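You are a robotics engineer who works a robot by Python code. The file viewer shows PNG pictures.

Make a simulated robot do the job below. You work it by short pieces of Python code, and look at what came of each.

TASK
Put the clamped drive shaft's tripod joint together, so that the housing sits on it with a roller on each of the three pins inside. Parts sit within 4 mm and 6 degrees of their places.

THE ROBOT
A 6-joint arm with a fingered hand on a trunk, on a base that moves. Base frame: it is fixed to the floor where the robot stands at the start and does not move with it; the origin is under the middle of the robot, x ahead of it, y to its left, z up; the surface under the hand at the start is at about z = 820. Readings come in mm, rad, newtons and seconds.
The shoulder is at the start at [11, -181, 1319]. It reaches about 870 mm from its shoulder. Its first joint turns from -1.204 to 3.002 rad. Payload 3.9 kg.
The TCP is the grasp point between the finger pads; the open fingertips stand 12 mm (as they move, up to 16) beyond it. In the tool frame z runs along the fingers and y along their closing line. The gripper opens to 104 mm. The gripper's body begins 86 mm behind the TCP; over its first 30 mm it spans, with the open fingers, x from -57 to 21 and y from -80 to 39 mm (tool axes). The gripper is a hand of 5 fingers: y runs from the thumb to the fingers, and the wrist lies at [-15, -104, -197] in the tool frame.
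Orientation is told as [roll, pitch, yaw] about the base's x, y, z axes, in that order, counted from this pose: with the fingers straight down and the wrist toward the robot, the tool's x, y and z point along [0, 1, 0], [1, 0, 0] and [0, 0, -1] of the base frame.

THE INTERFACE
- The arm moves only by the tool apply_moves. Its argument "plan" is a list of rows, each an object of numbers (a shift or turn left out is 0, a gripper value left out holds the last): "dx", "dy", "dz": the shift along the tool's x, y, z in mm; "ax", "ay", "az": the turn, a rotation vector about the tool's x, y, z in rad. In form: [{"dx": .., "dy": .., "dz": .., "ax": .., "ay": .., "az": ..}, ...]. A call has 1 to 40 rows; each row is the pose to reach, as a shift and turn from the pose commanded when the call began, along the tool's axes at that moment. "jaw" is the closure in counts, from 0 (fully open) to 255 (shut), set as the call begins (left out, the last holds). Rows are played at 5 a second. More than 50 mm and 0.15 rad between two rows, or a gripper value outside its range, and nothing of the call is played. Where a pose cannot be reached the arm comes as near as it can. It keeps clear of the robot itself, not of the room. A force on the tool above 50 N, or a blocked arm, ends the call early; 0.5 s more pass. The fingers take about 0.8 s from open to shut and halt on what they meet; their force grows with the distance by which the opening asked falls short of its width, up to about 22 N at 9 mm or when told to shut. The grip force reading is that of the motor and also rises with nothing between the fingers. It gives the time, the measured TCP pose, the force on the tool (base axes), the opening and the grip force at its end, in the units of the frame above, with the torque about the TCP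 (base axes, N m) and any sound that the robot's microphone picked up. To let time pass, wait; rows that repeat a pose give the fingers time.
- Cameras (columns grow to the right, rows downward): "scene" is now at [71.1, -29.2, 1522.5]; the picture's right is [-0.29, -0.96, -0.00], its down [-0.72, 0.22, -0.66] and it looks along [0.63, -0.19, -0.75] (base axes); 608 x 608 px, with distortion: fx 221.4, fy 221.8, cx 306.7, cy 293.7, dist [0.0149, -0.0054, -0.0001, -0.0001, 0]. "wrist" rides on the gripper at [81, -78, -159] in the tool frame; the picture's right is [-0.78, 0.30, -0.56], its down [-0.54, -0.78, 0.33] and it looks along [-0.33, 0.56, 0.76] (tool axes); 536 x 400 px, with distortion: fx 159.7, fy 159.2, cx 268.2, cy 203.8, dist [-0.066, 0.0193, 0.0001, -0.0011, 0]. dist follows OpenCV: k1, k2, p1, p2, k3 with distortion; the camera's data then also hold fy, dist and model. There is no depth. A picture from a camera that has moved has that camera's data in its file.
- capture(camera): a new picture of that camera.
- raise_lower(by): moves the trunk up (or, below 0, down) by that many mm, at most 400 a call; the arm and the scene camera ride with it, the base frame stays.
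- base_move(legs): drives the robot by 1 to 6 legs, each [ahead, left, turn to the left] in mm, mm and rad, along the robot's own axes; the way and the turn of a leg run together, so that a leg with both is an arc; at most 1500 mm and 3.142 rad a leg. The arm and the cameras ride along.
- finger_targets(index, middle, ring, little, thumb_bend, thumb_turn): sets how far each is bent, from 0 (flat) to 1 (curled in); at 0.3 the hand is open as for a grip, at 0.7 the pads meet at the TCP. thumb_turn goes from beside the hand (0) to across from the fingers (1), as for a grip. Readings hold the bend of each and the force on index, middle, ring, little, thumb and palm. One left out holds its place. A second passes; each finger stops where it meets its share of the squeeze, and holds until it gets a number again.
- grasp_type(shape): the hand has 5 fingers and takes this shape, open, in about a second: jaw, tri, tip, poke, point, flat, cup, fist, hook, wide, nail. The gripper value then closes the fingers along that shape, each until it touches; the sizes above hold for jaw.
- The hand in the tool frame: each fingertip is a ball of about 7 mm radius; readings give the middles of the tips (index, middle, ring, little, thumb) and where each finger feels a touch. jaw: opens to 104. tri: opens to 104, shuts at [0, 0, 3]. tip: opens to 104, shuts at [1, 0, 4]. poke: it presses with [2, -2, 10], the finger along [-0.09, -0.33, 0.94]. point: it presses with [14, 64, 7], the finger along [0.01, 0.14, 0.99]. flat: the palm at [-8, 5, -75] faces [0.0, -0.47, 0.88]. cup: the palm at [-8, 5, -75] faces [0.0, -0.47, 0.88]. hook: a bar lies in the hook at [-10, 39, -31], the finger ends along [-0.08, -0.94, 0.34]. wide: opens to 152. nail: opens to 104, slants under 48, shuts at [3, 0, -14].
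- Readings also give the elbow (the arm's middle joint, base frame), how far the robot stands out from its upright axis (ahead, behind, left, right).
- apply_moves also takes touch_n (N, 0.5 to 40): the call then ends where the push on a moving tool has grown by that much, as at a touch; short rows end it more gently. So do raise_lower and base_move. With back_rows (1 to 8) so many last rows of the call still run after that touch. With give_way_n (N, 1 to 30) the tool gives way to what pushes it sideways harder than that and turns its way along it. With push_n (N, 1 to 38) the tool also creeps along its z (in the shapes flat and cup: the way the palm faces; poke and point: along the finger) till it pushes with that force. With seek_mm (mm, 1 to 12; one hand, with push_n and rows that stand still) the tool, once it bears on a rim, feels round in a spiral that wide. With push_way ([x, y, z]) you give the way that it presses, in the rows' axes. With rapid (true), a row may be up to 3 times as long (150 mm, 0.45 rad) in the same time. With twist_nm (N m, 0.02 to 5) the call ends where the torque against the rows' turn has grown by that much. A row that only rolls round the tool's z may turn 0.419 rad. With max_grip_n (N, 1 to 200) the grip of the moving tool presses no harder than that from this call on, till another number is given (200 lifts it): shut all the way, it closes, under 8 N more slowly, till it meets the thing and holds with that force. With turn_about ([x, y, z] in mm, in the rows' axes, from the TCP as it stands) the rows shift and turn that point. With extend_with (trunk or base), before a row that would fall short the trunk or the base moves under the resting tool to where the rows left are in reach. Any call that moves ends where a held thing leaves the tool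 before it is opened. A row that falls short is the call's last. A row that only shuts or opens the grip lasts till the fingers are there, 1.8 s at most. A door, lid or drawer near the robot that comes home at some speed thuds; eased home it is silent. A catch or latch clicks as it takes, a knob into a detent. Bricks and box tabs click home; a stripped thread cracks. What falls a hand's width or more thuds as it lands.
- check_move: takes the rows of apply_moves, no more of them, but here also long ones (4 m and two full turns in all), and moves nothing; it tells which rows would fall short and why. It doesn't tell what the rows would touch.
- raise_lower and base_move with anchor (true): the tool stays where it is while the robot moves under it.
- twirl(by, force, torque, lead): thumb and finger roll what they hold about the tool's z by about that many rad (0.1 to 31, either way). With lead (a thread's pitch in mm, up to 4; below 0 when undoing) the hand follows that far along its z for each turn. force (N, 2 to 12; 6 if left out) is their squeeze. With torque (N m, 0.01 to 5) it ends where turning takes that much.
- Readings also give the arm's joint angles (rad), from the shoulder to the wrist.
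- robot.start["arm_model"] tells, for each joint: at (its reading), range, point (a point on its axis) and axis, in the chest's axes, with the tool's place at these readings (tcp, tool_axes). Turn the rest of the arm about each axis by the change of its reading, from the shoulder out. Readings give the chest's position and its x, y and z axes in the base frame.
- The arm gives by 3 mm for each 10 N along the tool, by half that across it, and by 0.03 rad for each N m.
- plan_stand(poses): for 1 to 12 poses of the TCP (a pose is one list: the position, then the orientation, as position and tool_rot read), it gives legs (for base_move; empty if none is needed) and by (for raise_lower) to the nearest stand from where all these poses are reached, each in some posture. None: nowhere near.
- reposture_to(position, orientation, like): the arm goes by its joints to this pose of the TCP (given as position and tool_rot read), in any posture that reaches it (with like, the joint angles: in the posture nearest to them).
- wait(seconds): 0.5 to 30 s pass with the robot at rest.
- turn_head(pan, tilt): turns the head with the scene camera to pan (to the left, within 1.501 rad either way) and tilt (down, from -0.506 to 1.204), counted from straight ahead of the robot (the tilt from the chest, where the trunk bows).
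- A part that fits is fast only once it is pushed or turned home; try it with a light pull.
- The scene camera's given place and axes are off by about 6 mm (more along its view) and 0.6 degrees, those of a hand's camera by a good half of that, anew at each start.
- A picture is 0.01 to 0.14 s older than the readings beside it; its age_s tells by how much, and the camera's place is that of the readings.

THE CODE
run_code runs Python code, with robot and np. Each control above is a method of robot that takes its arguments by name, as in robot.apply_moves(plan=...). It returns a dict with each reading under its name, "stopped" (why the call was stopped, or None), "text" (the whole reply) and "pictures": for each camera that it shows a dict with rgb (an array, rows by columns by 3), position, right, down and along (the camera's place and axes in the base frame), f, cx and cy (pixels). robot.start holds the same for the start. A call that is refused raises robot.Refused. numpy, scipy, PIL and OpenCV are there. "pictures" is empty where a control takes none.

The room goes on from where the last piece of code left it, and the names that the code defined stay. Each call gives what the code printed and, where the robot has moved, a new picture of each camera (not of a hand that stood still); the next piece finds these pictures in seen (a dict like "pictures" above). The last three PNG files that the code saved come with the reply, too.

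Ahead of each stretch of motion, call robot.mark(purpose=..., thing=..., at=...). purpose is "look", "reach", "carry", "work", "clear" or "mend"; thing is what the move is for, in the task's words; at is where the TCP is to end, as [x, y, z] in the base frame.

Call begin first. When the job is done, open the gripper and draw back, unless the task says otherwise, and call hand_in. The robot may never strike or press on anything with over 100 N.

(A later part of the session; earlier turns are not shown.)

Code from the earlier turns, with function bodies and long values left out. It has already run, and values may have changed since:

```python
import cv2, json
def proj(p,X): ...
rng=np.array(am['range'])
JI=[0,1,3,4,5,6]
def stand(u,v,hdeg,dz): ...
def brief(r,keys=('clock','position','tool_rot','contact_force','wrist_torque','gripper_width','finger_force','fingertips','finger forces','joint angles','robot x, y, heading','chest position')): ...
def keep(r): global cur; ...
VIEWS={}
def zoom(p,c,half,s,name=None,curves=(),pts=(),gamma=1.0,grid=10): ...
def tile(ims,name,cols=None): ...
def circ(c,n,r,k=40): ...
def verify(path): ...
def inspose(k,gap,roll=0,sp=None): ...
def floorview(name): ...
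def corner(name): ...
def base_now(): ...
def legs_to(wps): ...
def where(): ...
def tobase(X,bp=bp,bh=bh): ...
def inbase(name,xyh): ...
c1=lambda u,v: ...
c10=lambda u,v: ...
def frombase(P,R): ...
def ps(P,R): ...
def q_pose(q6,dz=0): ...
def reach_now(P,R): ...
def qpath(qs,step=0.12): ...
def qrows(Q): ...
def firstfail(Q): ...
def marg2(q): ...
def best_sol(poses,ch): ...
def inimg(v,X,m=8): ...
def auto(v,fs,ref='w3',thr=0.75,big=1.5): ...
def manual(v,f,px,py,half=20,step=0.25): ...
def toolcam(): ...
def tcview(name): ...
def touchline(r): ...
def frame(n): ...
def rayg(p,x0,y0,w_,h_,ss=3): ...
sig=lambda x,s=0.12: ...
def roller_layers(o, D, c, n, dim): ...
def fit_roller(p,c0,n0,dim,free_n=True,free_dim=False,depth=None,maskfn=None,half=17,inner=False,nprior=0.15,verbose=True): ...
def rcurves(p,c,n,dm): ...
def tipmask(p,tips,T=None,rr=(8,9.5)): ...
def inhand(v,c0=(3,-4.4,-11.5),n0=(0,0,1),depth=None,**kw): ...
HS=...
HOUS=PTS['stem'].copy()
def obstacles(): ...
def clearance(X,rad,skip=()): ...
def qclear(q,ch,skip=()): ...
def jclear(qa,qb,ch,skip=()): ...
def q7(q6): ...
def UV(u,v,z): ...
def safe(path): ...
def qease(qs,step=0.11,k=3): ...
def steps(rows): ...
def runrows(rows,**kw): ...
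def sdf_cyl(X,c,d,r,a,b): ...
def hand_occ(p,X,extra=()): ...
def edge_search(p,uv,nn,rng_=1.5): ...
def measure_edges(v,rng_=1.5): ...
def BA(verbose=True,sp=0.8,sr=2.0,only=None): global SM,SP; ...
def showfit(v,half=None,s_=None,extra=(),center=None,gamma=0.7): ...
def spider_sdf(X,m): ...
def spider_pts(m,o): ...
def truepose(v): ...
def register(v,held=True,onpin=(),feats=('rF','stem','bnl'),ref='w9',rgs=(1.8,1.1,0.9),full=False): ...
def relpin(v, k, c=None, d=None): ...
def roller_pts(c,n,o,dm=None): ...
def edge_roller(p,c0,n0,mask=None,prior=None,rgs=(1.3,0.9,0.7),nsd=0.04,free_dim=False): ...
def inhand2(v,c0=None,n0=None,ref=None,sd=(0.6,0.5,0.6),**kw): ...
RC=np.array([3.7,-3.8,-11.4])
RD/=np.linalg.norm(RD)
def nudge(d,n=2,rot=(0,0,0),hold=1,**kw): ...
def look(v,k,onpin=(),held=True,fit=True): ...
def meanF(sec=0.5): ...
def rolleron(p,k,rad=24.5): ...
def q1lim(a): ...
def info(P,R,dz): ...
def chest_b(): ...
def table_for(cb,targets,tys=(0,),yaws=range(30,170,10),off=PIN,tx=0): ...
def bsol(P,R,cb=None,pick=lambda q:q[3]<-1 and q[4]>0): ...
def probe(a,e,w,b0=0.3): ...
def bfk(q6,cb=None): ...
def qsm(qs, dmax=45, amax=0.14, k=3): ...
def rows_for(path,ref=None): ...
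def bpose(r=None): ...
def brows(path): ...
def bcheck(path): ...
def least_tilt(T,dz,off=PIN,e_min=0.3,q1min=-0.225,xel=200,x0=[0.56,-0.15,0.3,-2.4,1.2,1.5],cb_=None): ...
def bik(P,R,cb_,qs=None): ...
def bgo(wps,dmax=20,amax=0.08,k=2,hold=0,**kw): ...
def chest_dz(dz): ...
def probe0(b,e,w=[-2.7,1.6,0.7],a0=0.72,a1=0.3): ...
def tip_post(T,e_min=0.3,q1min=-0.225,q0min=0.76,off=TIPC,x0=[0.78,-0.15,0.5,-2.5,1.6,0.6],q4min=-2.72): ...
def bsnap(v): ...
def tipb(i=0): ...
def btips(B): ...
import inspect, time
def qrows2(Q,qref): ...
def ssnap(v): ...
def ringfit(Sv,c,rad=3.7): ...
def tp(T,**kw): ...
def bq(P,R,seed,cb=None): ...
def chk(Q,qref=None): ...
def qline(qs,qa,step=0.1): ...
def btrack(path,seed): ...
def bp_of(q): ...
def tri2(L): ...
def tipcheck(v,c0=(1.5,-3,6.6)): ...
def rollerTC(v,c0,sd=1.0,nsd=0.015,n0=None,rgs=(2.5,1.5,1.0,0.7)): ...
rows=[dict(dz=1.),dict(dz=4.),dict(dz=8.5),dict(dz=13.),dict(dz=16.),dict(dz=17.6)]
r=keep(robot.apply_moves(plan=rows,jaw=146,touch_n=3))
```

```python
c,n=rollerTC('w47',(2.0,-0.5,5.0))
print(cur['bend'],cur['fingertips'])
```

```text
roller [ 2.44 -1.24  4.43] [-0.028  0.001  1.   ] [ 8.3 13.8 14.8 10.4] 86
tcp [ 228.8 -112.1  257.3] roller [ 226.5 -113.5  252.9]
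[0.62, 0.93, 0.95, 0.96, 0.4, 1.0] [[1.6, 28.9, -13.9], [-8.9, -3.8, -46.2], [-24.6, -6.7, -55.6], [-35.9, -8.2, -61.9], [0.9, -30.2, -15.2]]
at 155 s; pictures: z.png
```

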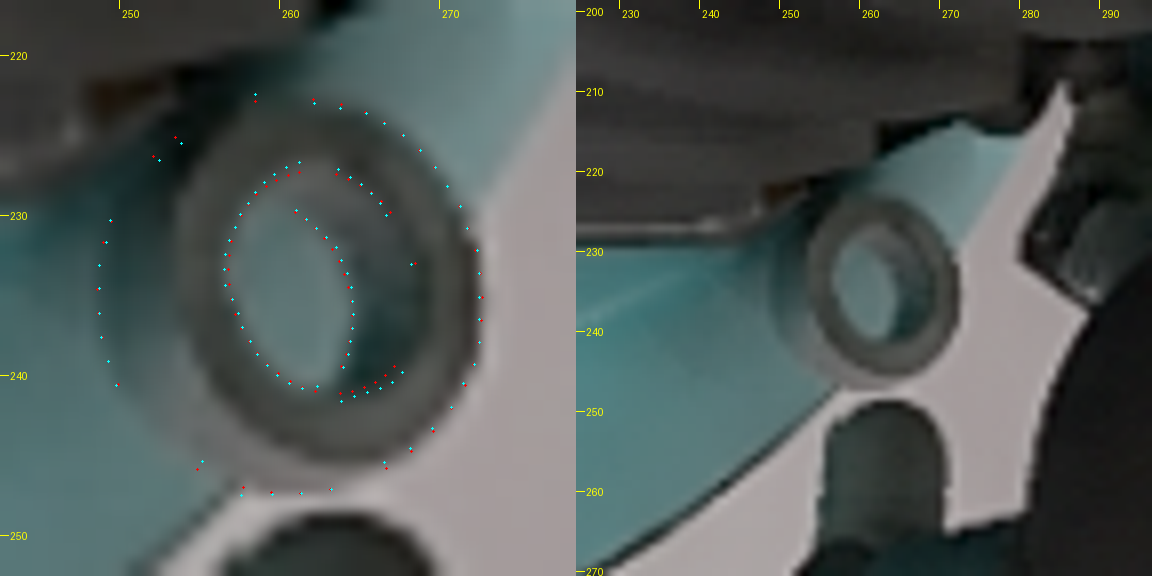

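```python
r=keep(robot.finger_targets(index=0.93,thumb_bend=0.05));brief(r);print(cur['bend'],tipb(0),tipb(4))
for dz in (12,14,15,16,17):
    print(dz,robot.check_move(plan=[dict(dz=float(dz)),dict(dz=float(dz),dx=4),dict(dz=float(dz),dx=-4)])['text'].split('\n')[0][:130])
```

```text
stopped: None | clock: 156.4 | position: [-72.7, 80.1, 257.4] | tool_rot: [0.001, -0.009, 1.481] | contact_force: [0.4, -0.6, -0.4] | wrist_torque: [-0.01, 0.01, 0.0] | gripper_width: 44.1 | finger_force: 0.1 | fingertips: [[5.5, 20.5, -16.3], [-8.8, -4.0, -46.7], [-24.6, -6.7, -55.6], [-35.9, -8.2, -61.9], [-4.7, -37.7, -9.1]] | finger forces: [0.0, 0.1, 0.0, 0.0, 0.0, 0.1] | joint angles: [-0.068, 0.215, 0.0, 1.492, -2.211, 1.19, 1.126] | robot x, y, heading: [-277.6, 231.1, -0.179] | chest position: [-198.8, 216.7, 923.9]
[0.72, 0.93, 0.95, 0.96, 0.38, 1.0] [221.236 -92.323 273.889] [ 236.567 -149.316  266.156]
12 would fall short: row 1, 2, 3 (row 1: the arm would meet the robot's body; short by 8.0 mm and 0.0 rad; no clear posture reaches t
14 would fall short: row 1, 2, 3 (row 1: the arm would meet the robot's body; short by 10.0 mm and 0.0 rad; no clear posture reaches 
15 would fall short: row 1, 2, 3 (row 1: the arm would meet the robot's body; short by 10.0 mm and 0.0 rad; no clear posture reaches 
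16 would fall short: row 1, 2, 3 (row 1: the arm would meet the robot's body; short by 12.0 mm and 0.0 rad; no clear posture reaches 
17 would fall short: row 1, 2, 3 (row 1: the arm would meet the robot's body; short by 13.0 mm and 0.0 rad; no clear posture reaches
at 156 s; pictures: scene, wrist
```

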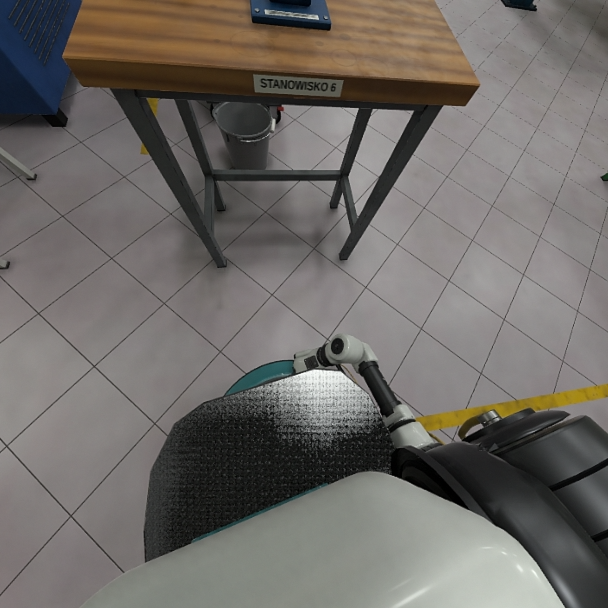

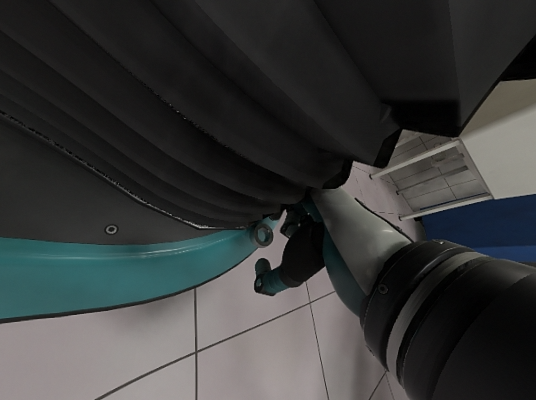

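```python
print(r['text'])
r=keep(robot.wait(seconds=1));print(r['text'])
```

```text
clock: 156.4
position: [-72.7, 80.1, 257.4]
tool_rot: [0.001, -0.009, 1.481]
contact_force: [0.4, -0.6, -0.4]
mean force: [-0.23, 0.23, -0.11]
wrist_torque: [-0.01, 0.01, 0.0]
gripper_width: 44.1
finger_force: 0.1
shape: fingers
bend: [0.72, 0.93, 0.95, 0.96, 0.38, 1.0]
finger forces: [0.0, 0.1, 0.0, 0.0, 0.0, 0.1]
fingertips: [[5.5, 20.5, -16.3], [-8.8, -4.0, -46.7], [-24.6, -6.7, -55.6], [-35.9, -8.2, -61.9], [-4.7, -37.7, -9.1]]
joint angles: [-0.068, 0.215, 0.0, 1.492, -2.211, 1.19, 1.126]
elbow: [-332.6, -12.2, 612.5]
trunk travel left (down, up): [-53.0, 404.0]
robot x, y, heading: [-277.6, 231.1, -0.179]
stands out: [299.0, 320.0, 291.0, 315.0]
chest position: [-198.8, 216.7, 923.9]
chest axes: [[0.8962, -0.1628, -0.4127], [0.1798, 0.9837, 0.0022], [0.4056, -0.0762, 0.9109]]
head pan, tilt: [-0.298, 0.845]
clock: 157.4
position: [-72.7, 80.1, 257.4]
tool_rot: [0.001, -0.009, 1.481]
contact_force: [0.2, 0.2, 0.4]
mean force: [0.07, -0.02, 0.25]
wrist_torque: [0.0, 0.01, 0.0]
gripper_width: 47.4
finger_force: 0.0
shape: fingers
bend: [0.75, 0.93, 0.95, 0.96, 0.38, 1.0]
finger forces: [0.0, 0.0, 0.1, 0.0, 0.0, 0.0]
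fingertips: [[6.8, 13.4, -18.4], [-8.8, -4.0, -46.7], [-24.6, -6.7, -55.6], [-35.9, -8.2, -61.9], [-7.8, -46.8, -6.5]]
joint angles: [-0.068, 0.215, 0.0, 1.492, -2.211, 1.19, 1.126]
elbow: [-332.6, -12.2, 612.5]
trunk travel left (down, up): [-53.0, 404.0]
robot x, y, heading: [-277.6, 231.1, -0.179]
stands out: [299.0, 320.0, 291.0, 315.0]
chest position: [-198.8, 216.7, 923.9]
chest axes: [[0.8962, -0.1628, -0.4127], [0.1798, 0.9837, 0.0022], [0.4056, -0.0762, 0.9109]]
head pan, tilt: [-0.298, 0.845]
at 157 s; pictures: scene, wrist
```

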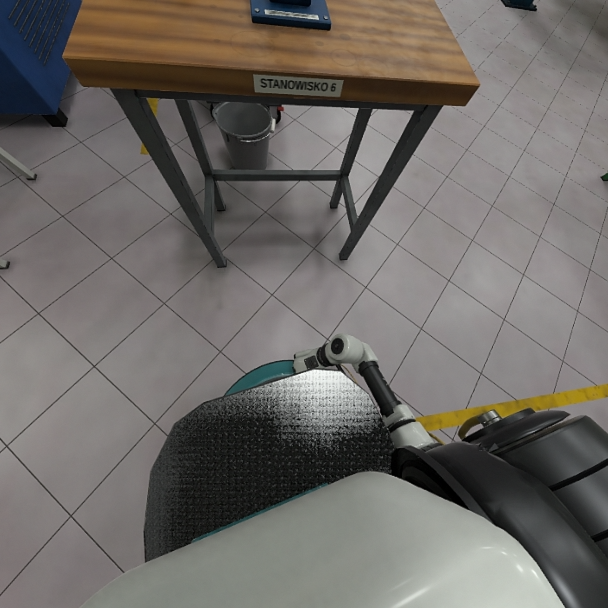

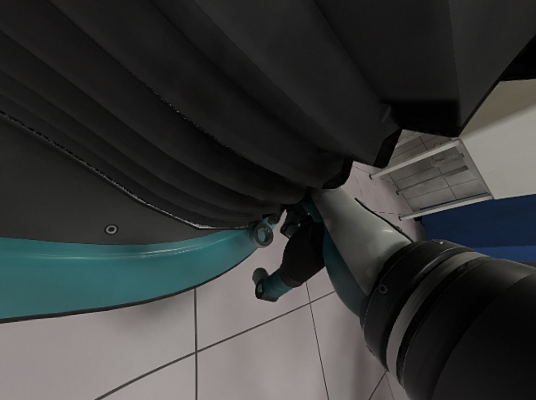

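```python
r=keep(robot.wait(seconds=3));print(cur['bend'],cur['fingertips'],cur['finger forces'],cur['contact_force']);print(tipb(0),tipb(4),np.linalg.norm(tipb(4)[:2]))
for dz in (12,14,15,16,17):
    print(dz,robot.check_move(plan=[dict(dz=float(dz)),dict(dz=float(dz),dx=4),dict(dz=float(dz),dx=-4)])['text'].split('\n')[0][:130])
```

```text
[0.86, 0.93, 0.95, 0.96, 0.06, 1.0] [[6.9, -2.8, -34.6], [-8.8, -4.0, -46.7], [-24.6, -6.7, -55.6], [-35.9, -8.2, -61.9], [-10.3, -61.9, -4.0]] [0.0, 0.0, 0.0, 0.1, 0.1, 0.0] [-0.2, 0.2, 0.6]
[ 221.95  -115.816  291.98 ] [ 244.291 -172.875  260.832] 299.2725822840296
12 every row is in reach
14 every row is in reach
15 every row is in reach
16 every row is in reach
17 every row is in reach
at 160 s; pictures: scene, wrist
```

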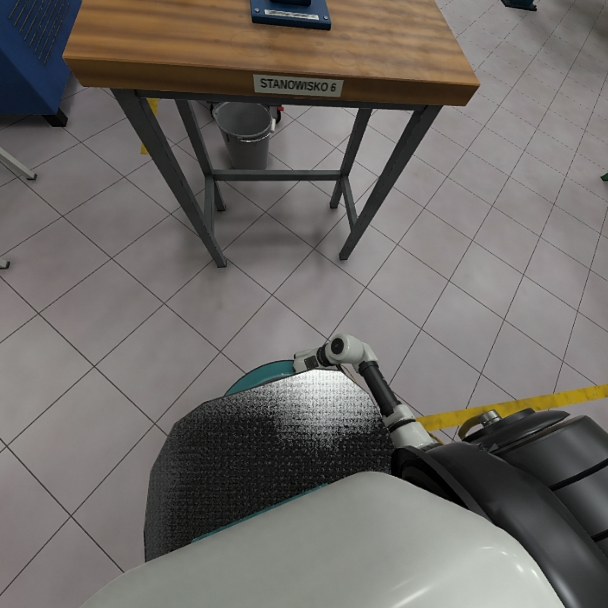

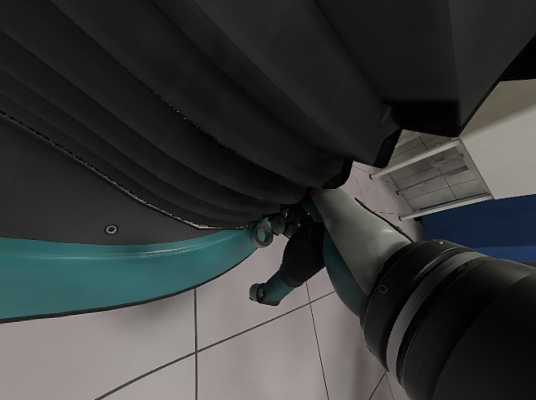

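```python
rows=[dict(dx=0.6,dy=0.4)]*10+[dict(dx=0.6,dy=0.4,dz=z) for z in (2,5,8,11,13,14.3,15.3,16.0,16.5)]
r=keep(robot.apply_moves(plan=rows,jaw=152,touch_n=2));print(r['stopped']);print(r['text']);print(bpose()[0])
zc=bpose()[0][2]-252.2
c,n=rollerTC('w48',(1.8,-1.5,zc))
```

```text
stopped in row 16: the arm was blocked (arm near the robot's body); the commanded pose is now the measured one
clock: 164.2
position: [-74.8, 80.5, 245.8]
tool_rot: [0.0, -0.009, 1.481]
contact_force: [-0.1, 0.9, 0.2]
wrist_torque: [-0.01, -0.01, 0.0]
gripper_width: 41.7
finger_force: 0.1
shape: nail
bend: [0.63, 0.93, 0.95, 0.96, 0.42, 1.0]
finger forces: [0.1, 0.2, 0.1, 0.1, 0.0, 0.0]
fingertips: [[0.5, 28.2, -14.1], [-8.8, -4.0, -46.7], [-24.6, -6.7, -55.6], [-35.9, -8.2, -61.9], [1.7, -28.8, -15.1]]
joint angles: [-0.051, 0.202, 0.0, 1.435, -2.21, 1.169, 1.089]
elbow: [-325.2, -10.2, 604.3]
joints allow a turn about the tool's z of: [0.698, -0.698]
trunk travel left (down, up): [-52.0, 405.0]
robot x, y, heading: [-277.6, 231.1, -0.179]
stands out: [299.0, 320.0, 291.0, 314.0]
chest position: [-198.8, 216.7, 923.9]
chest axes: [[0.8962, -0.1629, -0.4127], [0.1798, 0.9837, 0.0022], [0.4056, -0.0762, 0.9109]]
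head pan, tilt: [-0.298, 0.845]
stops so far: 1
stopped in row 16: the arm was blocked (arm near the robot's body); the commanded pose is now the measured one
[ 226.373 -112.086  245.8  ]
roller [ 0.84 -1.05 -6.88] [-0.035 -0.003  0.999] [ 8.3 13.8 14.8 10.4] 88
tcp [ 226.4 -112.1  245.8] roller [ 225.6 -113.3  252.7]
at 164 s; pictures: scene, wrist, z.png
```

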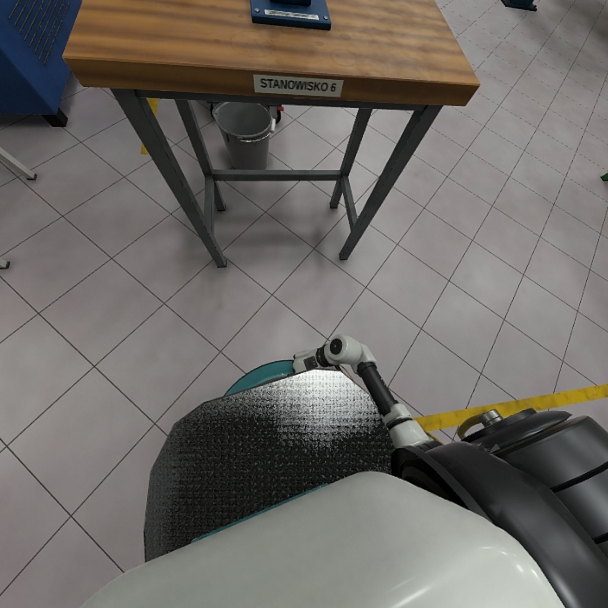

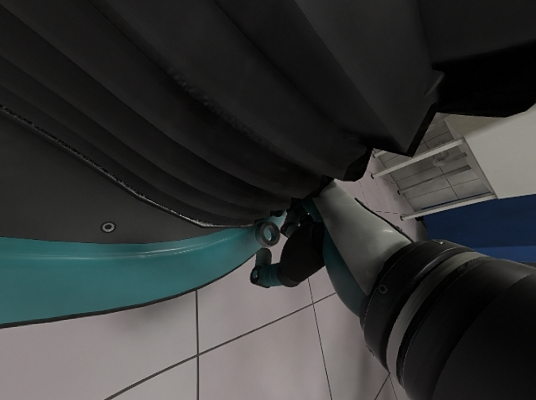

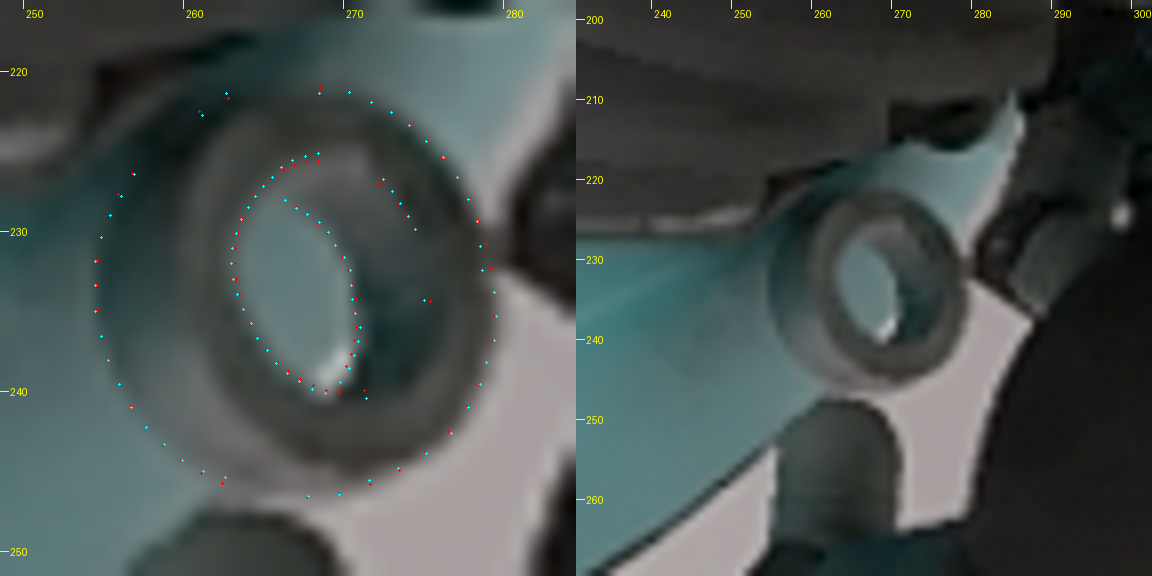

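```python
ims=[]
for v in ('w48','w39','w13','w16'):
    p=tcview(v);t=VIEWS[v]['tips']
    cs=[(proj(p,circ(t[i],t[i]-p['position'],7)),'cyan') for i in (0,4)]
    ims.append(zoom(p,(268,234),32,10,gamma=0.7,curves=cs,pts=[proj(p,t[0])[0],proj(p,t[4])[0]]))
tile(ims,'z.png',cols=2)
```

```text
at 164 s; pictures: z.png
```

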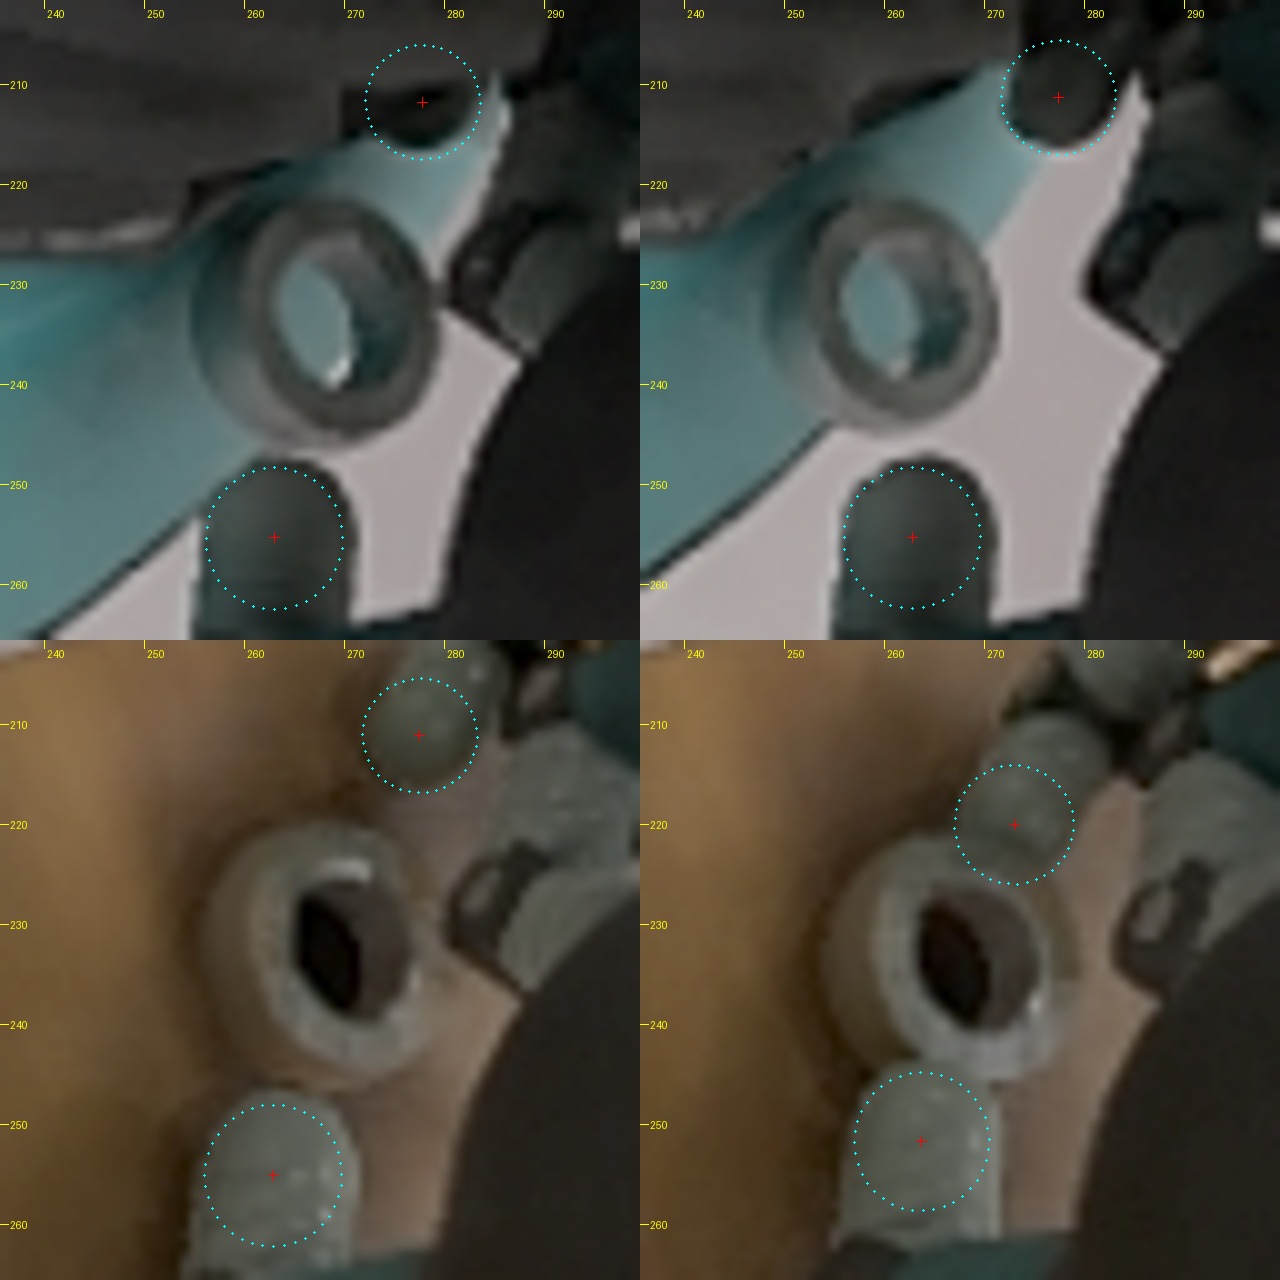

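```python
rows=[dict(dx=-0.8),dict(dx=-1.6),dict(dx=-1.6)]
print(robot.check_move(plan=rows)['text'].split('\n')[0])
r=keep(robot.apply_moves(plan=rows));print(r['stopped'],bpose()[0])
c,n=rollerTC('w49',(2.2,-1.2,bpose()[0][2]-252.2),sd=0.5)
```

```text
every row is in reach
None [ 227.654 -110.737  243.   ]
roller [ 2.94 -2.14 -8.85] [-0.02  -0.006  1.   ] [ 8.3 13.8 14.8 10.4] 86
tcp [ 227.7 -110.7  243. ] roller [ 224.9 -113.2  251.8]
at 165 s; pictures: scene, wrist, z.png
```

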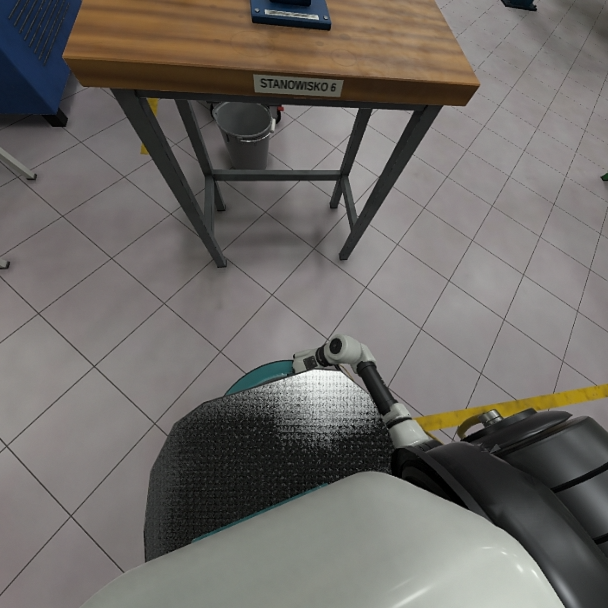

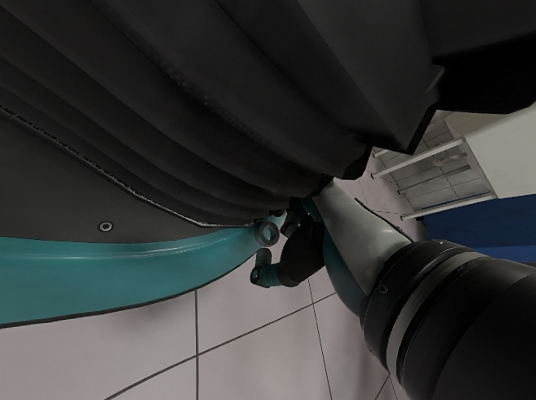

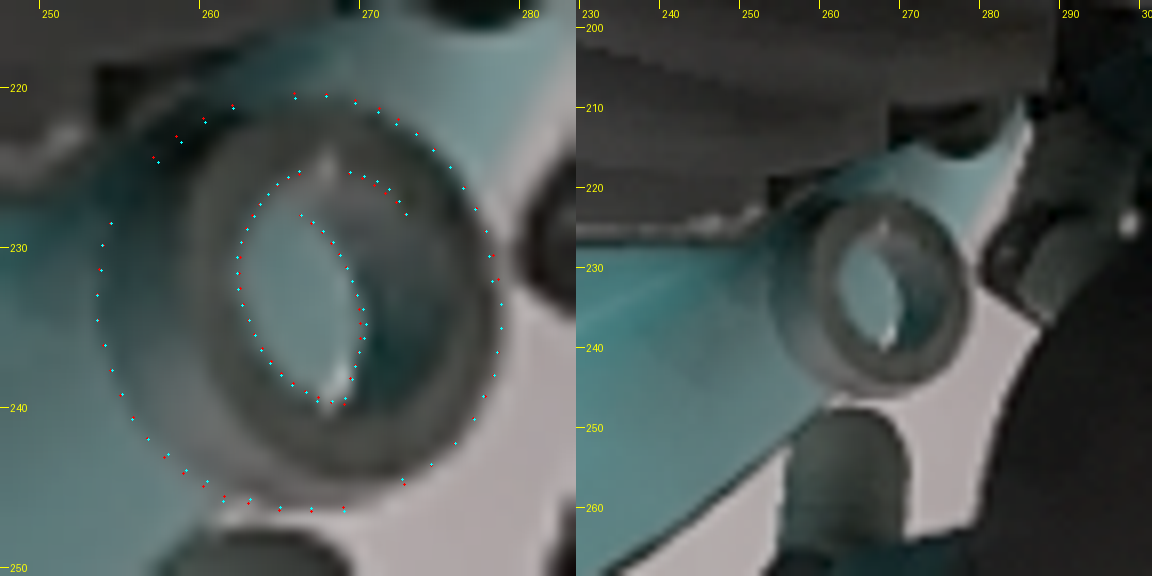

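```python
r=keep(robot.apply_moves(plan=[{}]*6,jaw=255,max_grip_n=5));print(r['stopped']);print(r['text'])
c,n=rollerTC('w50',(3,-3,-8.2),sd=0.7,nsd=0.04)
```

```text
None
clock: 167.2
position: [-73.1, 81.8, 245.9]
tool_rot: [0.001, -0.007, 1.481]
contact_force: [-0.1, -0.6, 1.7]
mean force: [0.05, -0.57, 0.82]
wrist_torque: [-0.02, 0.0, 0.03]
gripper_width: 23.5
finger_force: 4.7
shape: nail
bend: [0.72, 0.99, 1.0, 1.0, 0.5, 1.0]
finger forces: [5.6, 0.0, 0.1, 0.1, 6.6, 0.0]
fingertips: [[2.7, 18.7, -14.1], [-9.2, -3.5, -55.6], [-24.7, -6.1, -62.9], [-37.2, -5.3, -69.0], [3.4, -21.7, -15.2]]
touch: [[4.1, 14.5, -8.9], -, -, -, [4.4, -16.1, -8.8]]
joint angles: [-0.047, 0.202, 0.0, 1.436, -2.211, 1.173, 1.094]
elbow: [-327.7, -10.2, 605.7]
joints allow a turn about the tool's z of: [0.698, -0.698]
trunk travel left (down, up): [-52.0, 405.0]
robot x, y, heading: [-277.6, 231.1, -0.179]
stands out: [301.0, 320.0, 291.0, 314.0]
chest position: [-198.8, 216.7, 923.9]
chest axes: [[0.8962, -0.1629, -0.4127], [0.1798, 0.9837, 0.0022], [0.4056, -0.0762, 0.9109]]
head pan, tilt: [-0.298, 0.845]
stops so far: 1
roller [ 4.45  0.   -8.41] [-0.021  0.02   1.   ] [ 8.3 13.8 14.8 10.4] 80
tcp [ 227.8 -110.5  245.9] roller [ 223.4 -111.   254.3]
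at 167 s; pictures: scene, wrist, z.png
```

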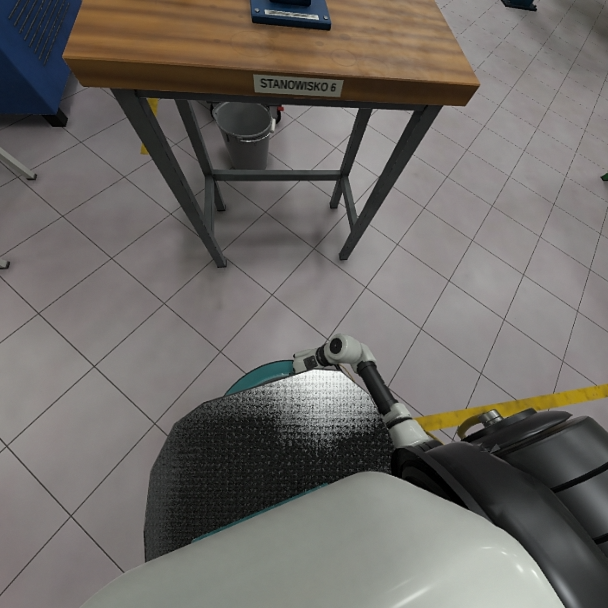

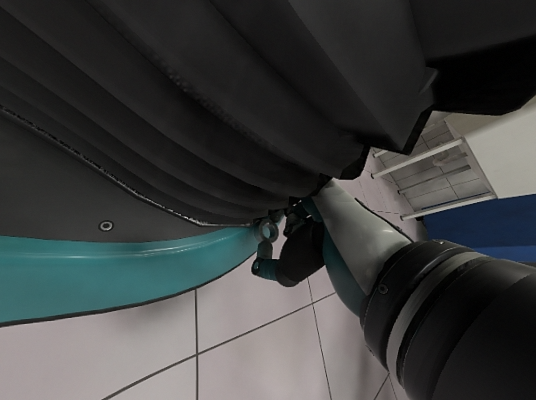

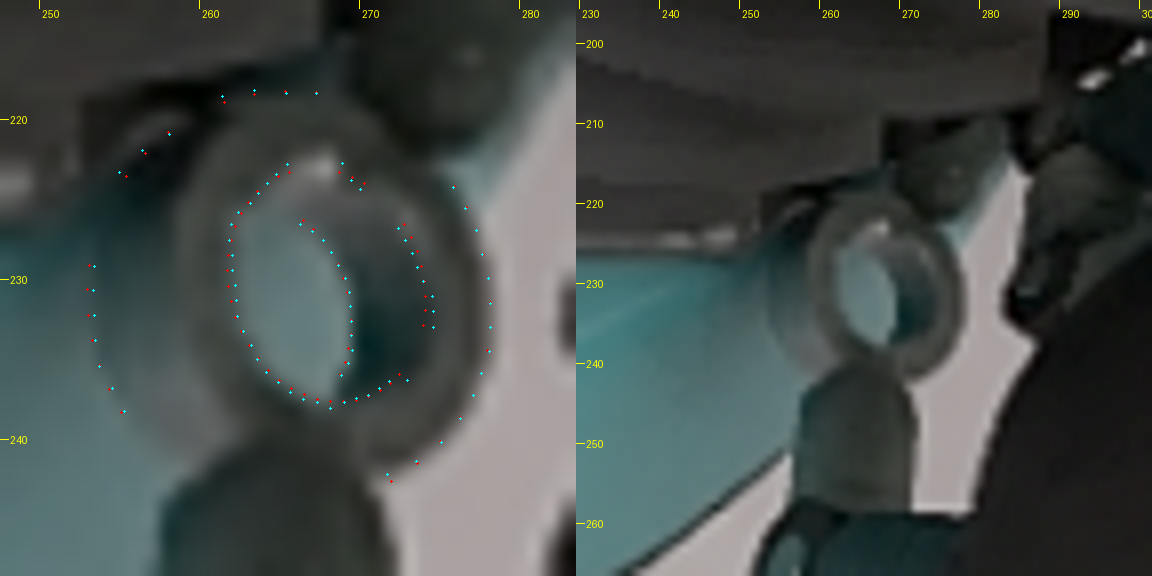

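```python
r=runrows([dict(dz=-1.),dict(dz=-2.5),dict(dz=-4.5),dict(dz=-6.),dict(dz=-6.),dict(dz=-6.),dict(dz=-6.)]);print(r['text'])
c,n=rollerTC('w51',(4.2,-0.3,-8.0),sd=0.7,nsd=0.05)
```

```text
(np.float64(2.0), np.float64(0.0), 7)
stopped: None | clock: 168.7 | position: [-72.3, 81.3, 252.0] | tool_rot: [0.0, -0.009, 1.481] | contact_force: [0.2, 0.2, -0.6] | wrist_torque: [0.01, -0.02, -0.03] | gripper_width: 23.6 | finger_force: 4.9 | fingertips: [[3.0, 18.3, -15.0], [-9.7, -3.0, -56.7], [-25.2, -4.9, -64.0], [-37.2, -5.3, -69.0], [3.4, -21.7, -15.2]] | finger forces: [5.2, 0.1, 0.0, 0.0, 5.3, 0.0] | joint angles: [-0.056, 0.206, 0.0, 1.464, -2.213, 1.182, 1.11] | robot x, y, heading: [-277.6, 231.1, -0.179] | chest position: [-198.8, 216.7, 923.9]
['mean force: [-0.03, 0.23, -0.22]', 'gripper_width: 23.6', 'finger_force: 4.9', 'finger forces: [5.2, 0.1, 0.0, 0.0, 5.3, 0.0]', 'fingertips: [[3.0, 18.3, -15.0], [-9.7, -3.0, -56.7], [-25.2, -4.9, -64.0], [-37.2, -5.3, -69.0], [3.4, -21.7, -15.2]]', 'touch: [[4.1, 13.3, -8.9], -, -, -, [2.9, -15.7, -9.0]]']
clock: 168.7
position: [-72.3, 81.3, 252.0]
tool_rot: [0.0, -0.009, 1.481]
contact_force: [0.2, 0.2, -0.6]
mean force: [-0.03, 0.23, -0.22]
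wrist_torque: [0.01, -0.02, -0.03]
gripper_width: 23.6
finger_force: 4.9
shape: nail
bend: [0.72, 0.99, 1.0, 1.0, 0.5, 1.0]
finger forces: [5.2, 0.1, 0.0, 0.0, 5.3, 0.0]
fingertips: [[3.0, 18.3, -15.0], [-9.7, -3.0, -56.7], [-25.2, -4.9, -64.0], [-37.2, -5.3, -69.0], [3.4, -21.7, -15.2]]
touch: [[4.1, 13.3, -8.9], -, -, -, [2.9, -15.7, -9.0]]
joint angles: [-0.056, 0.206, 0.0, 1.464, -2.213, 1.182, 1.11]
elbow: [-330.9, -13.2, 607.5]
joints allow a turn about the tool's z of: [0.698, -0.698]
trunk travel left (down, up): [-52.0, 405.0]
robot x, y, heading: [-277.6, 231.1, -0.179]
stands out: [300.0, 320.0, 291.0, 314.0]
chest position: [-198.8, 216.7, 923.9]
chest axes: [[0.8962, -0.1629, -0.4127], [0.1798, 0.9837, 0.0022], [0.4057, -0.0762, 0.9108]]
head pan, tilt: [-0.298, 0.845]
stops so far: 1
roller [ 4.27  0.09 -7.94] [-0.022  0.037  0.999] [ 8.3 13.8 14.8 10.4] 77
tcp [ 228.7 -110.9  252. ] roller [ 224.4 -111.2  259.9]
at 169 s; pictures: scene, wrist, z.png
```

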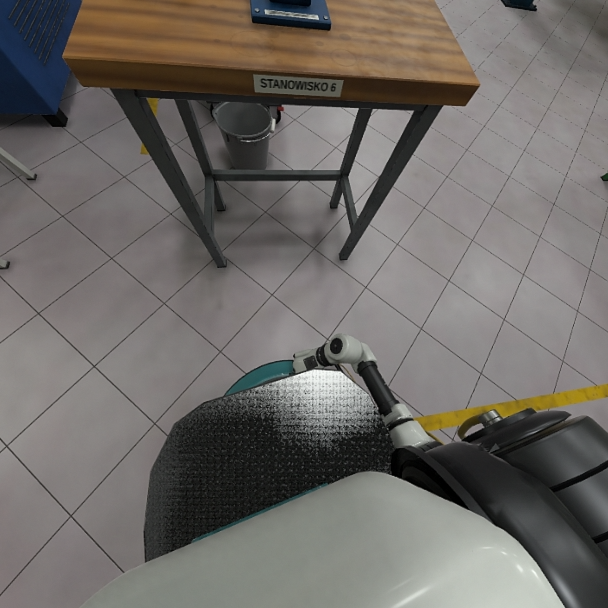

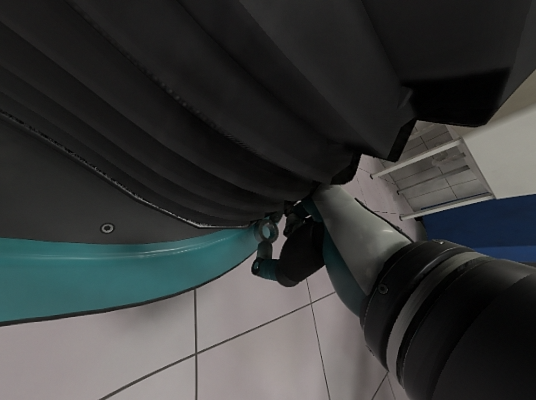

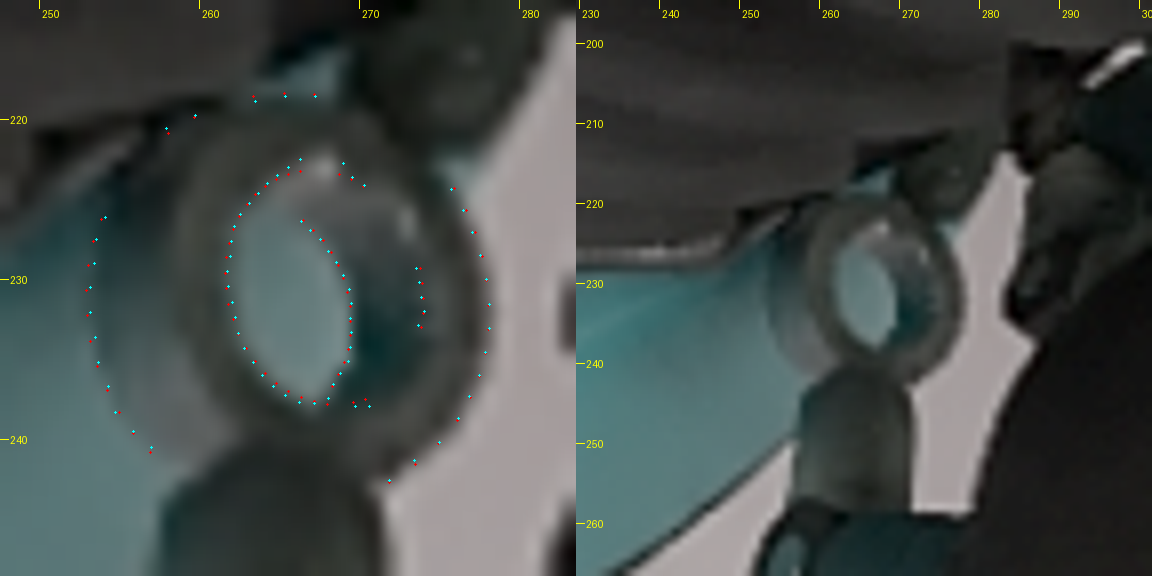

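```python
r=keep(robot.wait(seconds=8));print(touchline(r))
c,n=rollerTC('w52',(4.2,-0.0,-8.0),sd=0.7,nsd=0.05)
def shiftpx(v1,v2,box=(254,219,279,243)):
    x0,y0,x1,y1=box
    a=VIEWS[v1]['rgb'].astype(np.float32).mean(2)[y0:y1,x0:x1];b=VIEWS[v2]['rgb'].astype(np.float32).mean(2)
    W=np.array([[1,0,x0],[0,1,y0]],np.float32)
    cc,W=cv2.findTransformECC(a,b,W,cv2.MOTION_TRANSLATION,(3,100,1e-6),None,1);return round(cc,3),(W[:,2]-[x0,y0]).round(3)
print(shiftpx('w51','w52'),shiftpx('w50','w51'))
```

```text
['mean force: [0.03, 0.07, -0.38]', 'gripper_width: 22.5', 'finger_force: 5.2', 'finger forces: [5.7, 0.0, 0.0, 0.0, 5.5, 0.0]', 'fingertips: [[3.0, 18.2, -12.6], [-9.7, -3.0, -56.7], [-25.2, -4.9, -64.0], [-37.2, -5.3, -69.0], [1.7, -20.7, -14.0]]', 'touch: [[3.7, 13.4, -8.8], -, -, -, [3.5, -16.1, -8.6]]']
roller [ 4.45 -0.67 -8.33] [-0.028  0.035  0.999] [ 8.3 13.8 14.8 10.4] 78
tcp [ 228.8 -110.8  252. ] roller [ 224.4 -112.   260.3]
(0.98, array([-0.114,  0.434])) (0.978, array([-0.122,  0.147]))
at 177 s; pictures: scene, wrist, z.png
```

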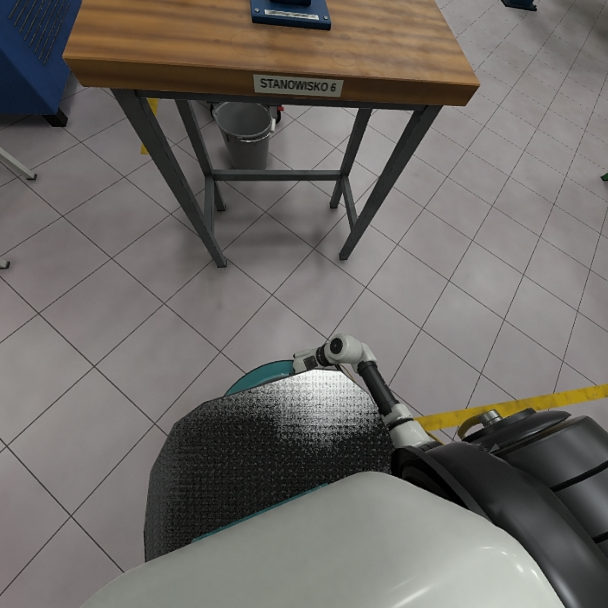

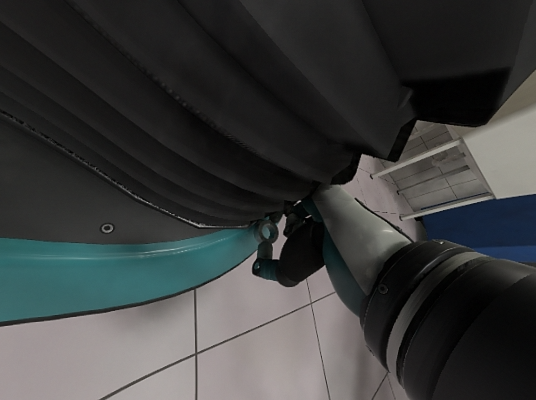

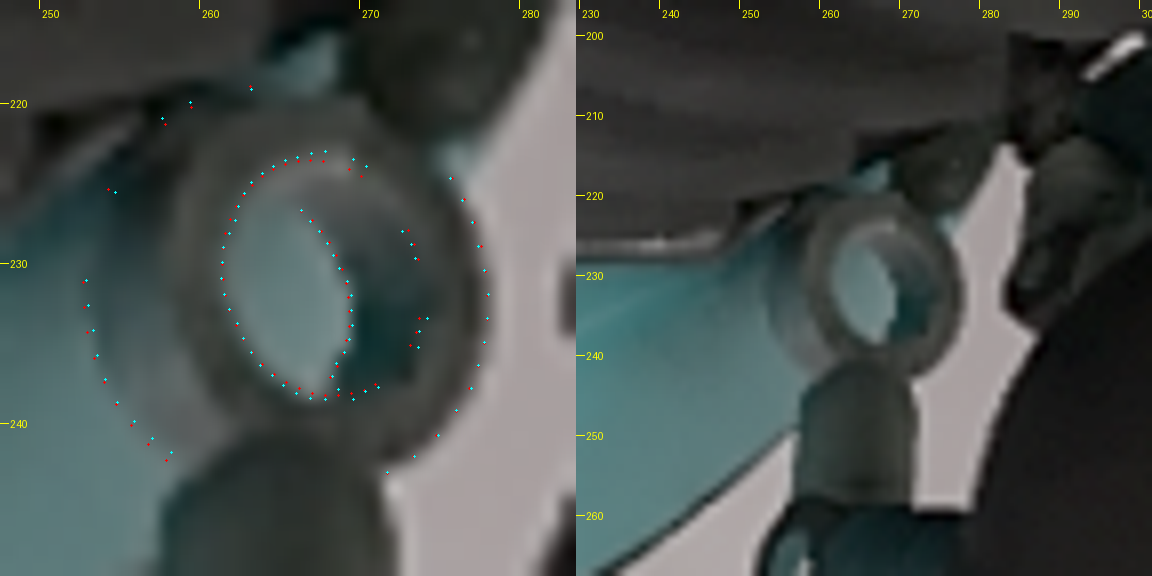

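```python
print(rng);print(HS if np.size(HS)<200 else np.shape(HS));print(HOUS)
```

```text
[[-1.152  2.967]
 [-0.401  2.566]
 [ 0.     0.   ]
 [ 0.035  2.513]
 [-2.862  2.862]
 [-2.007  2.007]
 [-3.002  3.002]]
[[   3.   -4.  -11.   16.]
 [   2.   15.  -14.    8.]
 [   2.   30.  -22.   10.]
 [   0.   42.  -45.   11.]
 [   2.  -25.  -14.    9.]
 [   2.  -42.  -14.   11.]
 [   0.  -55.  -40.   15.]
 [   0.  -55.  -75.   20.]
 [ -10.    5.  -35.   11.]
 [ -12.   30.  -45.   12.]
 [ -27.   10.  -45.   11.]
 [ -40.    8.  -52.   11.]
 [ -30.   30.  -55.   12.]
 [ -44.   22.  -62.   12.]
 [   5.   25.  -85.   18.]
 [ -18.   25.  -85.   18.]
 [ -42.   18.  -88.   17.]
 [   2.   -5. -110.   21.]
 [ -18.   -5. -110.   21.]
 [ -38.   -8. -110.   20.]
 [   0.  -35. -125.   22.]
 [ -32.  -35. -128.   22.]
 [ -15.  -62. -142.   40.]
 [ -15.  -85. -172.   42.]
 [ -15. -104. -197.   50.]
 [ -15. -140. -245.   45.]
 [  81.  -78. -159.   26.]]
[738.153  -7.821 930.385]
at 177 s; pictures: none, as the robot has not moved
```

```python
RC1=RC.copy();RD1=RD.copy()
RC=np.array([4.4,-1.0,-8.3]);RD=np.array([-0.025,0.03,1.0]);RD/=np.linalg.norm(RD)
rs=np.random.RandomState(1)
sds=np.array([q7(q) for q in [[0.33,0.54,1.36,-1.1,1.26,-2.5],[0.33,0.54,1.36,-1.1,1.26,2.6],[0.3,0.45,1.25,2.0,-1.2,0],[0.3,0.3,1.4,-2,1.2,2.2],[0.3,0.8,1.4,-0.5,1.0,2.5],[0.3,0.5,1.4,1.0,-1.0,0.5]]])
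res=[]
t0=time.time()
rolls=[-60,-45,-30,-15,0,15,30,45]
for u,v,h in [(-280,v,h) for v in (-200,-140,-80,0,60) for h in (-35,-19,-5,10,25)]:
    ch=stand(u,v,h,0)
    P_=[inspose(1,0,ro) for ro in rolls]
    q,m=best_sol(P_,ch)
    for i,ro in enumerate(rolls):
        seen_=[]
        for j in range(len(sds)):
            if m[i,j]>0.15 and not any(np.abs(q[i,j]-o).max()<0.1 for o in seen_):
                seen_.append(q[i,j]);res.append((u,v,h,ro,round(m[i,j],2),q[i,j][JI].round(2)))
print(time.time()-t0,len(res))
A_=[x for x in res if x[5][4]>0 and x[5][5]>0]
for x in sorted(A_,key=lambda x:(abs(x[3]),-x[4]))[:30]: print(x,qclear(q7(x[5]),stand(x[0],x[1],x[2],0),skip=('spider',)))
print([o[4] for o in obstacles()])
```

```text
0.4225466251373291 160
(-280, 60, 25, 0, np.float64(0.59), array([-0.44,  0.85,  1.13, -0.19,  1.27,  2.41])) (11.2, 'shaft', 0)
(-280, 0, 25, 0, np.float64(0.53), array([-0.35,  0.77,  1.21, -0.31,  1.14,  2.48])) (11.1, 'shaft', 0)
(-280, -80, 25, 0, np.float64(0.41), array([-0.2 ,  0.63,  1.24, -0.53,  1.02,  2.59])) (9.4, 'shaft', 0)
(-280, -140, 25, 0, np.float64(0.33), array([-0.08,  0.52,  1.21, -0.7 ,  0.97,  2.67])) (10.6, 'shaft', 0)
(-280, 60, 10, 0, np.float64(0.33), array([ 0.06,  0.63,  0.89, -0.75,  1.43,  2.67])) (12.4, 'table', 34)
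(-280, -200, 25, 0, np.float64(0.28), array([ 0.05,  0.41,  1.16, -0.85,  0.94,  2.72])) (13.3, 'shaft', 0)
(-280, 0, 10, 0, np.float64(0.28), array([ 0.09,  0.53,  0.97, -0.85,  1.33,  2.72])) (8.8, 'table', 34)
(-280, -140, -5, 0, np.float64(0.27), array([ 0.48,  0.06,  0.68, -1.38,  1.32,  2.73])) (10.2, 'table', 34)
(-280, 0, -5, 0, np.float64(0.27), array([ 0.42,  0.3 ,  0.69, -1.22,  1.51,  2.73])) (9.9, 'table', 34)
(-280, -80, -5, 0, np.float64(0.25), array([ 0.44,  0.16,  0.72, -1.31,  1.4 ,  2.75])) (9.3, 'table', 34)
(-280, -200, -5, 0, np.float64(0.24), array([ 0.54, -0.04,  0.59, -1.42,  1.25,  2.68])) (12.3, 'table', 34)
(-280, 60, -5, 0, np.float64(0.24), array([ 0.44,  0.39,  0.59, -1.17,  1.61,  2.69])) (9.3, 'table', 34)
(-280, -200, 10, 0, np.float64(0.23), array([ 0.31,  0.18,  0.91, -1.2 ,  1.13,  2.78])) (8.9, 'table', 34)
(-280, -80, 10, 0, np.float64(0.23), array([ 0.17,  0.39,  1.  , -1.  ,  1.23,  2.77])) (9.8, 'shaft', 0)
(-280, -140, 10, 0, np.float64(0.22), array([ 0.24,  0.28,  0.98, -1.11,  1.18,  2.79])) (10.4, 'shaft', 0)
(-280, -140, 25, -15, np.float64(0.56), array([-0.  ,  0.47,  1.09, -0.61,  1.12,  2.35])) (-5.9, 'table', 34)
(-280, 60, 25, -15, np.float64(0.56), array([-0.3 ,  0.76,  0.97, -0.22,  1.45,  2.21])) (-8.7, 'table', 34)
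(-280, -200, 25, -15, np.float64(0.55), array([ 0.11,  0.36,  1.03, -0.73,  1.08,  2.38])) (-8.6, 'table', 34)
(-280, 0, 25, -15, np.float64(0.54), array([-0.24,  0.69,  1.07, -0.31,  1.31,  2.25])) (-8.4, 'table', 34)
(-280, -80, 25, -15, np.float64(0.53), array([-0.11,  0.57,  1.11, -0.47,  1.18,  2.31])) (-7.0, 'table', 34)
(-280, -80, 10, -15, np.float64(0.5), array([ 0.24,  0.35,  0.85, -0.9 ,  1.36,  2.45])) (-11.0, 'table', 34)
(-280, -140, 10, -15, np.float64(0.47), array([ 0.3 ,  0.25,  0.82, -0.98,  1.3 ,  2.44])) (-12.2, 'table', 34)
(-280, 0, 10, -15, np.float64(0.47), array([ 0.18,  0.48,  0.82, -0.78,  1.47,  2.42])) (-10.0, 'table', 34)
(-280, -200, 10, -15, np.float64(0.4), array([ 0.38,  0.15,  0.75, -1.06,  1.24,  2.41])) (-9.4, 'table', 34)
(-280, 60, 25, 15, np.float64(0.38), array([-0.57,  0.95,  1.25, -0.17,  1.12,  2.62])) (11.0, 'shaft', 0)
(-280, 60, 10, -15, np.float64(0.37), array([ 0.16,  0.57,  0.72, -0.71,  1.59,  2.39])) (-11.8, 'table', 34)
(-280, 0, 25, 15, np.float64(0.27), array([-0.45,  0.86,  1.31, -0.33,  1.  ,  2.73])) (12.9, 'shaft', 0)
(-280, -80, -5, -15, np.float64(0.15), array([ 0.53,  0.13,  0.5 , -1.2 ,  1.51,  2.39])) (-12.1, 'table', 34)
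(-280, -80, 25, -30, np.float64(0.59), array([-0.  ,  0.52,  0.94, -0.46,  1.39,  2.06])) (-27.3, 'table', 34)
(-280, -140, 25, -30, np.float64(0.57), array([ 0.1 ,  0.43,  0.92, -0.56,  1.32,  2.08])) (-24.9, 'table', 34)
['spider', 'shaft', 'boot', 'plate', 'housing', 'stem']
at 177 s; pictures: none, as the robot has not moved
```

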